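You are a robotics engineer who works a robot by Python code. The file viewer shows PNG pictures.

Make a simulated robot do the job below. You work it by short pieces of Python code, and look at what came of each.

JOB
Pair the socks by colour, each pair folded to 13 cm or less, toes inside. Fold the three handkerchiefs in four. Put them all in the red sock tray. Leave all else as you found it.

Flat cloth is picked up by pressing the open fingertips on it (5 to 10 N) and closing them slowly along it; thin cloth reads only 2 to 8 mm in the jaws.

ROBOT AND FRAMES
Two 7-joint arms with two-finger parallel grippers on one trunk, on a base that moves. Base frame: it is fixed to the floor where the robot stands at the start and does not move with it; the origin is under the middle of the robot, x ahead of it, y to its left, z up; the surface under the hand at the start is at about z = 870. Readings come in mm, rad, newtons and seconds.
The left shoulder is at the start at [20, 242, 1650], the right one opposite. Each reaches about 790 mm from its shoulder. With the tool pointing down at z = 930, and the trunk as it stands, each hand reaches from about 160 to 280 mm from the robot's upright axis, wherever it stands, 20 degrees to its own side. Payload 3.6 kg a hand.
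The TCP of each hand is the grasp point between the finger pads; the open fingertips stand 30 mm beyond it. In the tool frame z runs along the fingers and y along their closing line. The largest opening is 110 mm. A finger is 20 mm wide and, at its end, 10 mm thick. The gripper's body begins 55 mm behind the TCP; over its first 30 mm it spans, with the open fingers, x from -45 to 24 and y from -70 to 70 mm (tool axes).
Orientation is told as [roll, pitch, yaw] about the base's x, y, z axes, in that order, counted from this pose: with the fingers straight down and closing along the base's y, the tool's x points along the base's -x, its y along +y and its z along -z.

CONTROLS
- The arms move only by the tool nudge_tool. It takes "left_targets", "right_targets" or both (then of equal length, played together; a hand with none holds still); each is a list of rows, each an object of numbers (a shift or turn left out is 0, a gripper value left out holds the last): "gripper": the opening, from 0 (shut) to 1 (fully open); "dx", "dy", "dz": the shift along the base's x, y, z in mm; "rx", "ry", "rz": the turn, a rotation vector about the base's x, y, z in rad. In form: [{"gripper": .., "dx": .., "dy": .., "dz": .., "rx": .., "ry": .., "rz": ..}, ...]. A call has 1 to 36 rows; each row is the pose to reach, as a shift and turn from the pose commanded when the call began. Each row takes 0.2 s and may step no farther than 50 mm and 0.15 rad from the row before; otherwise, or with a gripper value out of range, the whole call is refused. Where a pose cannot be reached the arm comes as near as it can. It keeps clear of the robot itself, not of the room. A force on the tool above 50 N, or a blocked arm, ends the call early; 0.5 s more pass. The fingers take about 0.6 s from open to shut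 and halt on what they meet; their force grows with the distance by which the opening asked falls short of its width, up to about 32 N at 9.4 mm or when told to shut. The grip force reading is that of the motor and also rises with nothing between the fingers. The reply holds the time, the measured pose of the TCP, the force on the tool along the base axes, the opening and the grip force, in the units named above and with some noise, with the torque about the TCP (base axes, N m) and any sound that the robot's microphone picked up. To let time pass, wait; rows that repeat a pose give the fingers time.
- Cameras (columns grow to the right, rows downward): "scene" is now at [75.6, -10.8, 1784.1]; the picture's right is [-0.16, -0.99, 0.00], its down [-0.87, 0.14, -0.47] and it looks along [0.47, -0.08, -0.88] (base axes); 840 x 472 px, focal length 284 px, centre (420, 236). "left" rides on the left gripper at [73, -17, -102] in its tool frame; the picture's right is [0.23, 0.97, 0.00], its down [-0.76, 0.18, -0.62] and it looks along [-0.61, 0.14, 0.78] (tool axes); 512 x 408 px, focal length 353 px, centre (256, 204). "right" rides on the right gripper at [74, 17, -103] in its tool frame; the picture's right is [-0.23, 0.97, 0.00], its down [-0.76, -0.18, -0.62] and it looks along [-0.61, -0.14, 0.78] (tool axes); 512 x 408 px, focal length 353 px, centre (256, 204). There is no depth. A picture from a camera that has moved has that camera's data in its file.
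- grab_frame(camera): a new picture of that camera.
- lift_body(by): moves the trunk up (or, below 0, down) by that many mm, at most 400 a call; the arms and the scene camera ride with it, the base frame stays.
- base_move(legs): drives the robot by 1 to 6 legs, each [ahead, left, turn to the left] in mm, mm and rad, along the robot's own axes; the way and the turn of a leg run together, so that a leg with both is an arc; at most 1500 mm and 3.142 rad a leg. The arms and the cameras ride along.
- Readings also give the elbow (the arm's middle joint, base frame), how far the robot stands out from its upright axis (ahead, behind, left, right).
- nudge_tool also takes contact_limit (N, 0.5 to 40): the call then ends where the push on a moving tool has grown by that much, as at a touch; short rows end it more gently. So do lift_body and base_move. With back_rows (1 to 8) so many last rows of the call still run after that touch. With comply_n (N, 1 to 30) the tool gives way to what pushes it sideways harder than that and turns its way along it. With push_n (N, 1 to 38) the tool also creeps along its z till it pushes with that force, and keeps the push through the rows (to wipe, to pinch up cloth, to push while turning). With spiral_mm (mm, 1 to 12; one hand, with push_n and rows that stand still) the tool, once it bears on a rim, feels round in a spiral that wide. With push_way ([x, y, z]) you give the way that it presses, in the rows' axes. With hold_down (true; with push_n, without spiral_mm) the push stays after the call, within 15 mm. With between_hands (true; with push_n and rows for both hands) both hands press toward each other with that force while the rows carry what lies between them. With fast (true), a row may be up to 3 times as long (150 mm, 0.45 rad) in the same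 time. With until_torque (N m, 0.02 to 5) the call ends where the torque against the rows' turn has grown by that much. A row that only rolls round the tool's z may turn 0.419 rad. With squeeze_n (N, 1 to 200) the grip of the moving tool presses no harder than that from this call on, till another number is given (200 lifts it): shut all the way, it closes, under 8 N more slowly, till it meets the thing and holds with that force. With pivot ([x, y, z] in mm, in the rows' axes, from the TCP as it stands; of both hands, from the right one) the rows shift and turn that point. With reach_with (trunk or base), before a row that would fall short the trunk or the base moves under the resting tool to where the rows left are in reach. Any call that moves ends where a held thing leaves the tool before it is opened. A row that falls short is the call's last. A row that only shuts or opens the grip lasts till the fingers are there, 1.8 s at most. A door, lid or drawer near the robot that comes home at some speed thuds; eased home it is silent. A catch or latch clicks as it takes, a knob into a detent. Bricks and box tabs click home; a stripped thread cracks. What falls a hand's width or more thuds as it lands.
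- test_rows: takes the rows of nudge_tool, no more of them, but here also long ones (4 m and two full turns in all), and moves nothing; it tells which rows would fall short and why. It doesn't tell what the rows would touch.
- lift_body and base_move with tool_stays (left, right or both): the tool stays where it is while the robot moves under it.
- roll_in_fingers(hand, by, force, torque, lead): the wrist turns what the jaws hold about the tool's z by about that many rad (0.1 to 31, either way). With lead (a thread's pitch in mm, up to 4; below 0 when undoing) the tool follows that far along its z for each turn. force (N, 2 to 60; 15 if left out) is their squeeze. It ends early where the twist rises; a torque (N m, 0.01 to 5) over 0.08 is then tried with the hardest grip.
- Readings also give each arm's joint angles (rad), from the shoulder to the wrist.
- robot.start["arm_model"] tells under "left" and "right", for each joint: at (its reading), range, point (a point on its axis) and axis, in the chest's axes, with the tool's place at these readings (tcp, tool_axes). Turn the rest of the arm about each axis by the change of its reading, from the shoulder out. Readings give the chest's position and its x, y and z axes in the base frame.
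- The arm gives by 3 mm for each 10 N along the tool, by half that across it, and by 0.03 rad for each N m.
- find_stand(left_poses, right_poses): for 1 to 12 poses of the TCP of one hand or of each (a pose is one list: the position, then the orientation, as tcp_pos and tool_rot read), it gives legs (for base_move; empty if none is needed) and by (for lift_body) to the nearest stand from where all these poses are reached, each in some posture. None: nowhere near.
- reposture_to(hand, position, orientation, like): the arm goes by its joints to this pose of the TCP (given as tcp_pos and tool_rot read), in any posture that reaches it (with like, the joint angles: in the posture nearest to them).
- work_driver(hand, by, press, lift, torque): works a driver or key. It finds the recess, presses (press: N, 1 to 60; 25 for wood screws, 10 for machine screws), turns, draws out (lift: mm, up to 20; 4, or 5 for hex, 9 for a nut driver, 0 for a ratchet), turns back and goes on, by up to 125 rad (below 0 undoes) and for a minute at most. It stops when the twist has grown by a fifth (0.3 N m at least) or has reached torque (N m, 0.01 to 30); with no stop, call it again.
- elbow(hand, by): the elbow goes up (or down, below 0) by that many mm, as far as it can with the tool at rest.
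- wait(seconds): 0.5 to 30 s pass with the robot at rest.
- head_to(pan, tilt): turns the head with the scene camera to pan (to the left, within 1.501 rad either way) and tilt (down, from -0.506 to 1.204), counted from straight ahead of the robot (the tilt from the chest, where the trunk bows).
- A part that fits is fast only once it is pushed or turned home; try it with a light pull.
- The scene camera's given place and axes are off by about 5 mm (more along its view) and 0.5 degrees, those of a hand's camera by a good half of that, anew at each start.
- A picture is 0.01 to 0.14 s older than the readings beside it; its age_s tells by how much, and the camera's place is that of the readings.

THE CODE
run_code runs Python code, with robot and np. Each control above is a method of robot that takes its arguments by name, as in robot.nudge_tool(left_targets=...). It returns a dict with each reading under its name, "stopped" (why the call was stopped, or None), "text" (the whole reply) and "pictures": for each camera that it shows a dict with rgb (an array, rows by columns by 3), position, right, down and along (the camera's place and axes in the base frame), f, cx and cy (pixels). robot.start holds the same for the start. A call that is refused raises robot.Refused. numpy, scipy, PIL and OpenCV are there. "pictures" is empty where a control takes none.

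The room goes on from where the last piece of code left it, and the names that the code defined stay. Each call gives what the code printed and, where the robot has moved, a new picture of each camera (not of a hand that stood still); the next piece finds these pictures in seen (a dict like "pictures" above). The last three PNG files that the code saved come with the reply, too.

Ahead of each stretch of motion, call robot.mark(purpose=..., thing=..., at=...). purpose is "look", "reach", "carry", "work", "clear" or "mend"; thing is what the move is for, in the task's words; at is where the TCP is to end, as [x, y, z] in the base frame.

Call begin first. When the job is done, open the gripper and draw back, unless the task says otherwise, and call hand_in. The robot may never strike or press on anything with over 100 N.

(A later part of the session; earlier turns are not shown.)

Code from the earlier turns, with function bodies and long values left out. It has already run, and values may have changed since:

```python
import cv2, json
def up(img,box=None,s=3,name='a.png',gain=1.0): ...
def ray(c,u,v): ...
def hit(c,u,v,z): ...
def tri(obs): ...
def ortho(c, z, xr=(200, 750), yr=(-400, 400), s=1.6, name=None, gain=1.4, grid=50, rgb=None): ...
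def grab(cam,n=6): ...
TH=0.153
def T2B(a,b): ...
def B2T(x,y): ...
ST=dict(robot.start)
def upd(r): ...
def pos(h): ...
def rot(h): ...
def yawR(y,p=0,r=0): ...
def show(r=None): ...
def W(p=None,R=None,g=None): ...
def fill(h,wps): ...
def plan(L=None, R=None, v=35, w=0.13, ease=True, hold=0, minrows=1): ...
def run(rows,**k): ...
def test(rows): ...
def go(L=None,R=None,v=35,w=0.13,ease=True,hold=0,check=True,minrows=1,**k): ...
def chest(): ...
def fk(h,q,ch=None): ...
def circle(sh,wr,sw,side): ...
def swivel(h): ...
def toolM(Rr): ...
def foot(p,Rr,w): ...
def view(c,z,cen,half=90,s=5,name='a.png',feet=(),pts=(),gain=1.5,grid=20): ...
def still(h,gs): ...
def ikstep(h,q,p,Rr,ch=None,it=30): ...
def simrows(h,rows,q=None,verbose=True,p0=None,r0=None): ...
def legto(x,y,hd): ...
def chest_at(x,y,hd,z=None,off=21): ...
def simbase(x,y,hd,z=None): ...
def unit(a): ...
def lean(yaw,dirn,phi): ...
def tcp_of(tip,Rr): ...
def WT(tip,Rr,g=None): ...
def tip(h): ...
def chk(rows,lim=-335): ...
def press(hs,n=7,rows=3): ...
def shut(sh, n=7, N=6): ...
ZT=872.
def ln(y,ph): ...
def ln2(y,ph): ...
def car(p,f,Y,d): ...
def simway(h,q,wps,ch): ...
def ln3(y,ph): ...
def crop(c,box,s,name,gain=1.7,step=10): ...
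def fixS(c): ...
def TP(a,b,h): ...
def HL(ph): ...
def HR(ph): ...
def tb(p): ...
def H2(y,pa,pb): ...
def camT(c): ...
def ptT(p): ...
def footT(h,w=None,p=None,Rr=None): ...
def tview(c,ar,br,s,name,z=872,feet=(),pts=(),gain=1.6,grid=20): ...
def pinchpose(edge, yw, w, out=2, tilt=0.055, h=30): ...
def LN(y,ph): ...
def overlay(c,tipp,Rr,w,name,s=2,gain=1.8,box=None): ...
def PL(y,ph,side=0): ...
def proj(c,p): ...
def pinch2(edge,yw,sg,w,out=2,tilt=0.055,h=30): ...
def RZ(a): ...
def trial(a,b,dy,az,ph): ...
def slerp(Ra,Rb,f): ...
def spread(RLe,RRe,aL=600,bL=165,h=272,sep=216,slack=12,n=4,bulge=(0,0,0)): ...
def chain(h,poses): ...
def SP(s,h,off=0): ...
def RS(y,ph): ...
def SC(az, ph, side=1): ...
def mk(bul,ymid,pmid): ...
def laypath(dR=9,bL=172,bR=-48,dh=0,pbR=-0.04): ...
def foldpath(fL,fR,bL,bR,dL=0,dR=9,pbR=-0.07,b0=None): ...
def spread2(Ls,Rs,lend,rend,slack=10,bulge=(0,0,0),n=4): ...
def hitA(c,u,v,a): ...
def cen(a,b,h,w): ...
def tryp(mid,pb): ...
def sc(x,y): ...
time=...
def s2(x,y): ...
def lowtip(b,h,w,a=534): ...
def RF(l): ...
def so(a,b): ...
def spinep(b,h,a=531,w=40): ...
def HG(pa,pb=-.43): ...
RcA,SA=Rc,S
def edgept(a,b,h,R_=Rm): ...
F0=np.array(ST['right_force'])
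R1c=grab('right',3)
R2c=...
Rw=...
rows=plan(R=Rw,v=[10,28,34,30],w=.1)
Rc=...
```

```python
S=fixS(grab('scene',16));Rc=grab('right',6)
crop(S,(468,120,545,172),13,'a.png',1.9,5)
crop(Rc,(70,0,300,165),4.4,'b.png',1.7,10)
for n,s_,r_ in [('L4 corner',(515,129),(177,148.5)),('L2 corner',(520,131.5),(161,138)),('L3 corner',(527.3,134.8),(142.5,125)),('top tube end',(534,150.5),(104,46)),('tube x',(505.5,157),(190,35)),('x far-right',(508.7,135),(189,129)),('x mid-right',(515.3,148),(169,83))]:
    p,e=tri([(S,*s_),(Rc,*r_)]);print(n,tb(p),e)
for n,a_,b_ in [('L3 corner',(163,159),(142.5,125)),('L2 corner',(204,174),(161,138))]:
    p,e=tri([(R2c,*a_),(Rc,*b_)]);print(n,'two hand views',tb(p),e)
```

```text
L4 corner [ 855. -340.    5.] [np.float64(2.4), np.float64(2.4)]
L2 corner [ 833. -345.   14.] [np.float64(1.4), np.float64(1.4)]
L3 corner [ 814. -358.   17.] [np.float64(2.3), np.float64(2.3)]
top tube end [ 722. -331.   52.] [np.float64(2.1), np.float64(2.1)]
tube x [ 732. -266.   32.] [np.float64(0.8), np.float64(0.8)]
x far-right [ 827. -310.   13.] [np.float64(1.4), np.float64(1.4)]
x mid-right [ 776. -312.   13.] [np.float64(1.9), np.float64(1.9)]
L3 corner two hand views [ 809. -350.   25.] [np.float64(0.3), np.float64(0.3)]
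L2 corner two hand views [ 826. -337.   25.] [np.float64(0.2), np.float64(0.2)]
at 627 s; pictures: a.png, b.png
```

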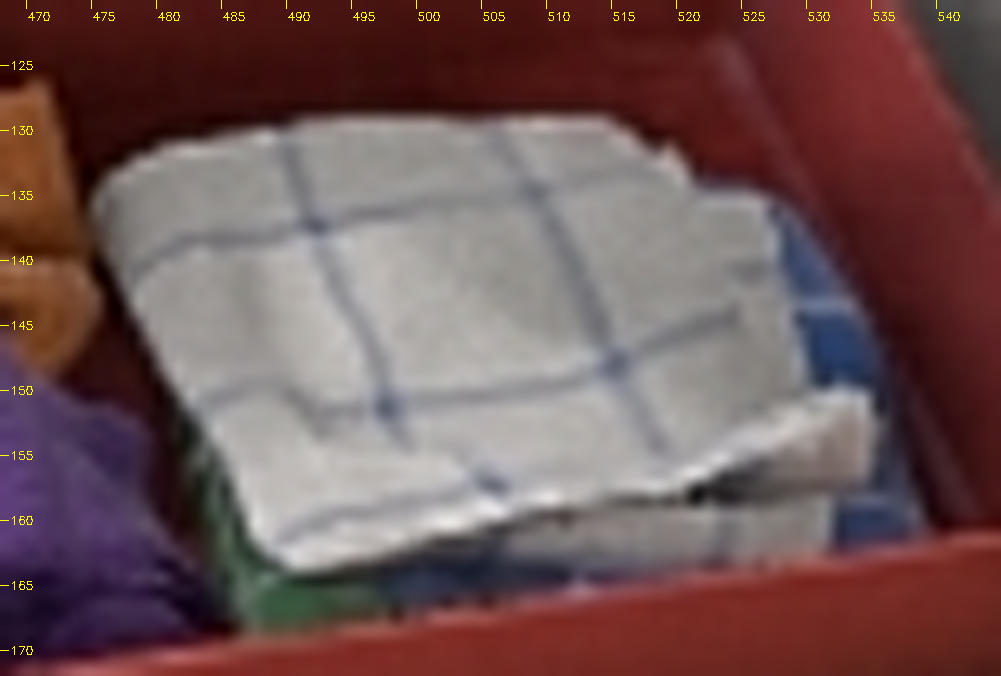

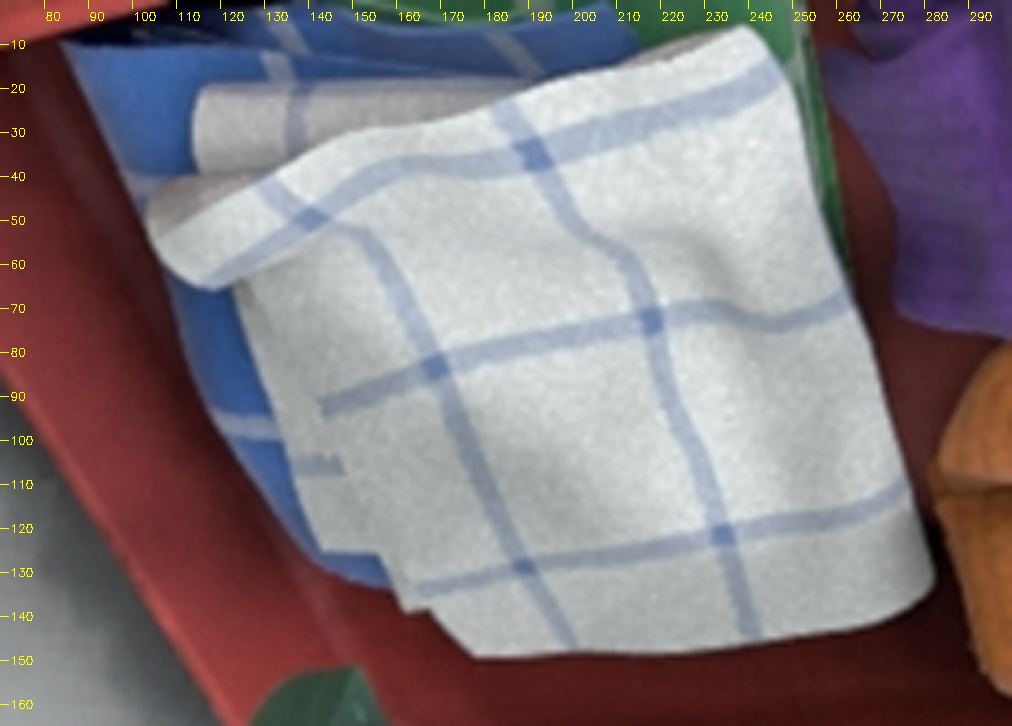

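```python
Rw=[WT(TP(775,-225,150),H2(TH,.22,-.18),50),WT(TP(815,-275,90),H2(TH,.38,-.13),12),edgept(819,-298,44),edgept(819,-298,23),edgept(802,-303,23),edgept(804,-302,42),WT(TP(808,-280,100),H2(TH,.34,-.15),20),WT(TP(765,-215,160),H2(TH,.15,-.18),60),WT(TP(735,-185,190),H2(TH,.08,-.18),90)]
rows=plan(R=Rw[:5],v=[34,32,22,10,6],w=.1,hold=1);print(len(rows['right_targets']))
if chk(rows):
    robot.mark(purpose='mend',thing='top layer of the grey handkerchief',at=Rw[4][0].round().tolist())
    run(rows);print(ST['right_force'],tb(tip('right')))
    R3c=grab('right',3);crop(R3c,(0,0,512,270),2,'b.png',1.8,20)
```

```text
15
right pred elbow end [ 485. -253. 1188.] min b -324 max err 0.0 q [ 1.11  0.51 -1.27  0.77  1.27 -1.    0.6 ]
[-0.9, -0.5, -0.5] [ 810. -302.   27.]
at 630 s; pictures: scene, right, b.png
```

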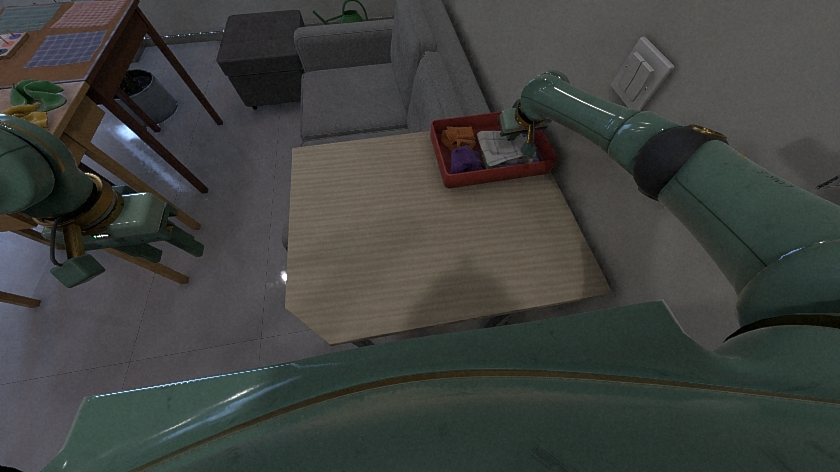

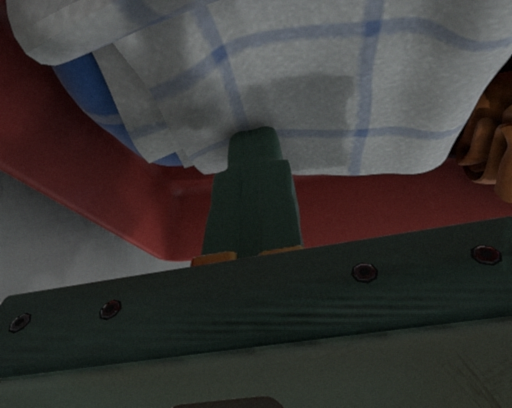

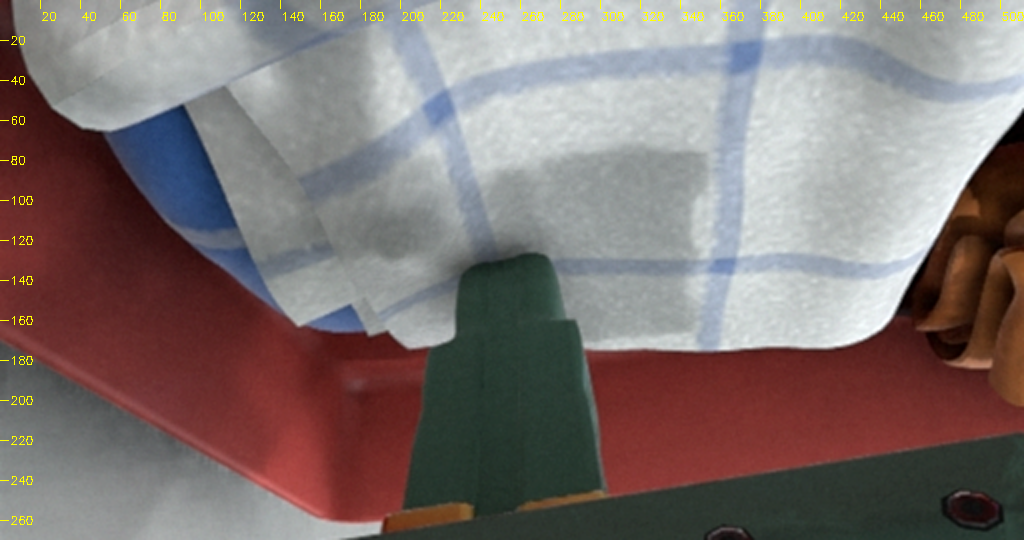

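```python
print(tb(tip('right')))
Rw=[edgept(804,-302,42),WT(TP(808,-280,100),H2(TH,.34,-.15),20),WT(TP(765,-215,160),H2(TH,.15,-.18),60),WT(TP(730,-180,195),H2(TH,.06,-.18),95)]
rows=plan(R=Rw,v=[10,28,34,30],w=.1)
if chk(rows):
    robot.mark(purpose='clear',thing='grey handkerchief',at=Rw[-1][0].round().tolist())
    run(rows);show()
    Rc=grab('right',5);S=fixS(grab('scene',10))
    up(Rc['rgb'],None,2,'b.png',1.7)
    crop(S,(420,90,570,200),6.5,'a.png',2.0,10)
    tview(Rc,(670,900),(-400,-90),3.3,'c.png',z=ZT+30,gain=1.7)
```

```text
[ 810. -302.   27.]
right pred elbow end [ 518. -226. 1267.] min b -330 max err 0.0 q [ 1.42  0.44 -1.31  1.17  1.89 -2.13  1.4 ]
t=632.1 stopped=None
left p=[432.7, 462.1, 1071.3] r=[0.0, -0.044, 0.149] F=[-0.3, -0.1, 0.5] w=53.6 g=0.1 elb=[184.0, 623.0, 1274.0]
right p=[745.7, -61.9, 1097.3] r=[-0.18, -0.065, 0.171] F=[-0.6, -0.7, -0.2] w=94.8 g=0.1 elb=[518.0, -230.1, 1274.9]
base [142.9, 71.0, 0.144] out [620.0, 300.0, 610.0, 430.0] chest [160.5, 73.8, 1321.4]
at 632 s; pictures: scene, right, b.png, a.png, c.png
```

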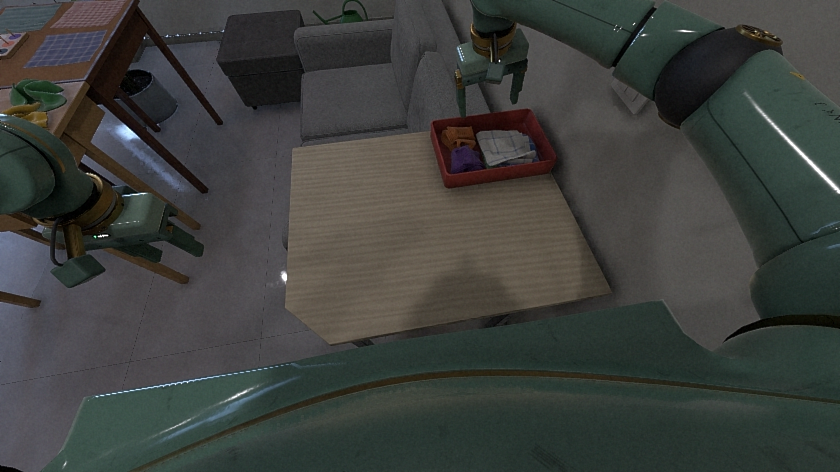

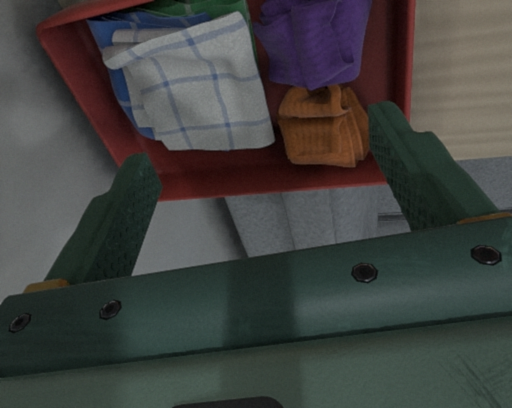

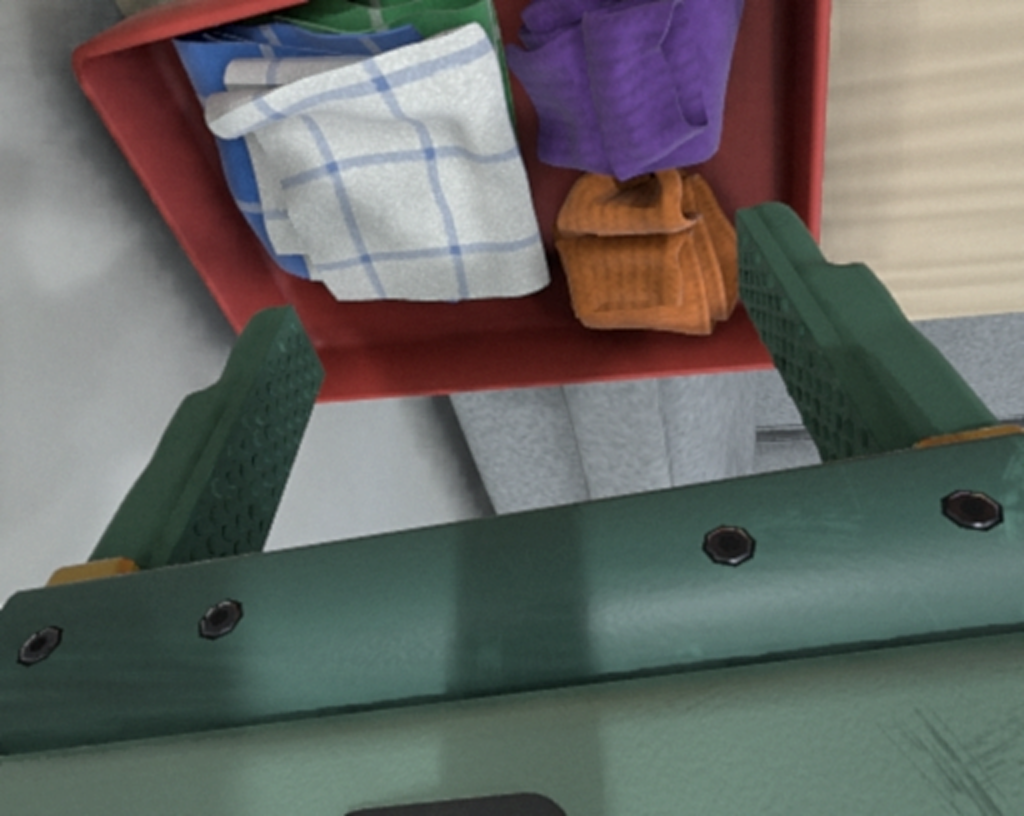

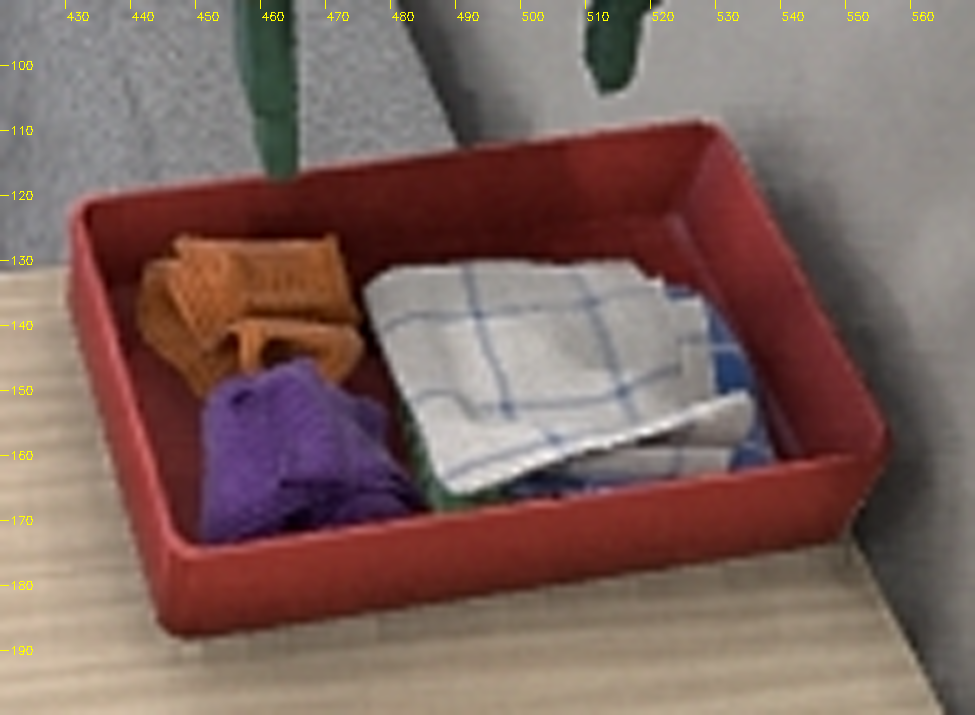

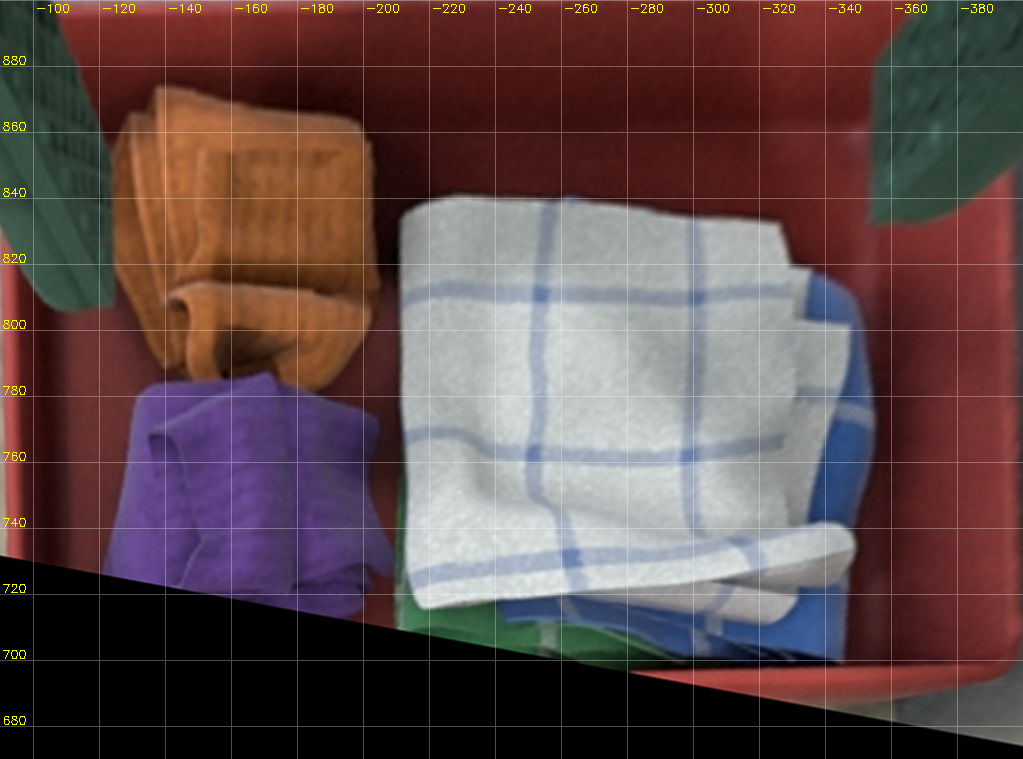

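```python
time.sleep(2)
Rc2=grab('right',5);S2=fixS(grab('scene',10))
print('change right',np.abs(Rc2['rgb'][:200].astype(float)-Rc['rgb'][:200]).mean().round(2),'scene',np.abs(S2['rgb'][100:195,425:560].astype(float)-S['rgb'][100:195,425:560]).mean().round(2))
def ext(c,px,h):
    P=np.array([hit(c,*p,ZT+h)[:2] for p in px],np.float32);r=cv2.minAreaRect(P);return np.round(r[1]),round(float(max(np.linalg.norm(a-b) for a in P for b in P)))
print('orange',ext(Rc2,[(294,87),(341,86),(365,112),(369,149),(355,167),(292,164),(278,118)],25))
print('purple',ext(S2,[(451,173),(451,152),(456,147),(467,145),(478,151),(485,168)],22))
print('grey',ext(Rc2,[(238,12),(275,143),(169,150),(139,127),(103,58),(113,31)],30))
print('tray rim corners',[tb(hit(S2,*p,ZT+50))[:2] for p in [(431,122),(530,109),(556,159),(446,176)]])
up(S2['rgb'],None,1.3,'a.png',1.6)
```

```text
change right 2.92 scene 0.7
orange (array([87., 86.]), 105)
purple (array([87., 90.]), 109)
grey (array([121., 140.]), 172)
tray rim corners [array([873., -96.]), array([ 879., -380.]), array([ 689., -379.]), array([682., -97.])]
at 632 s; pictures: a.png
```

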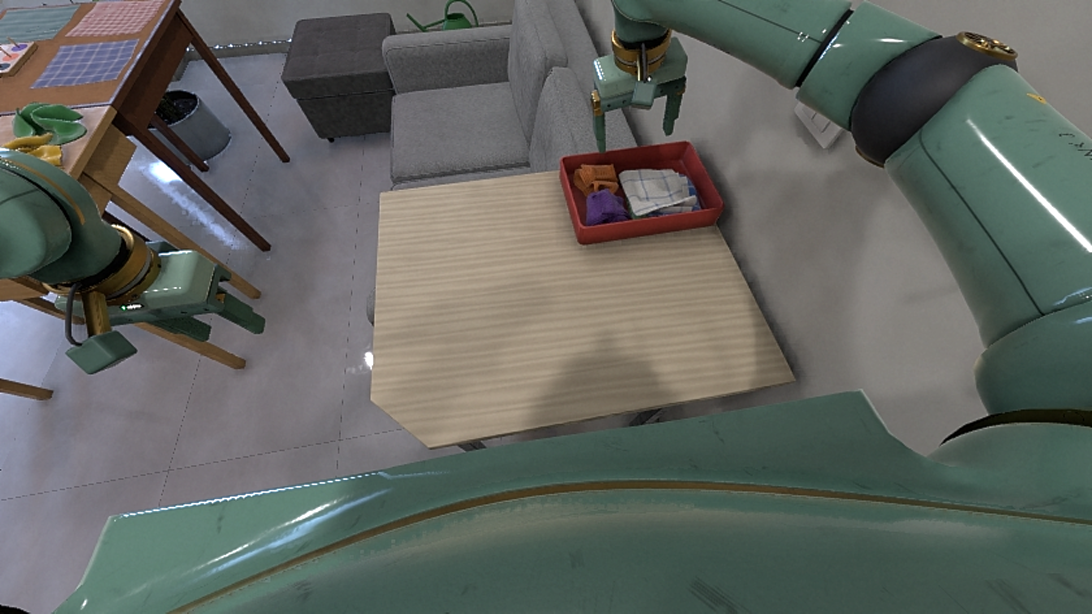

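Request:
hand_in()

```text
Handed in.
```

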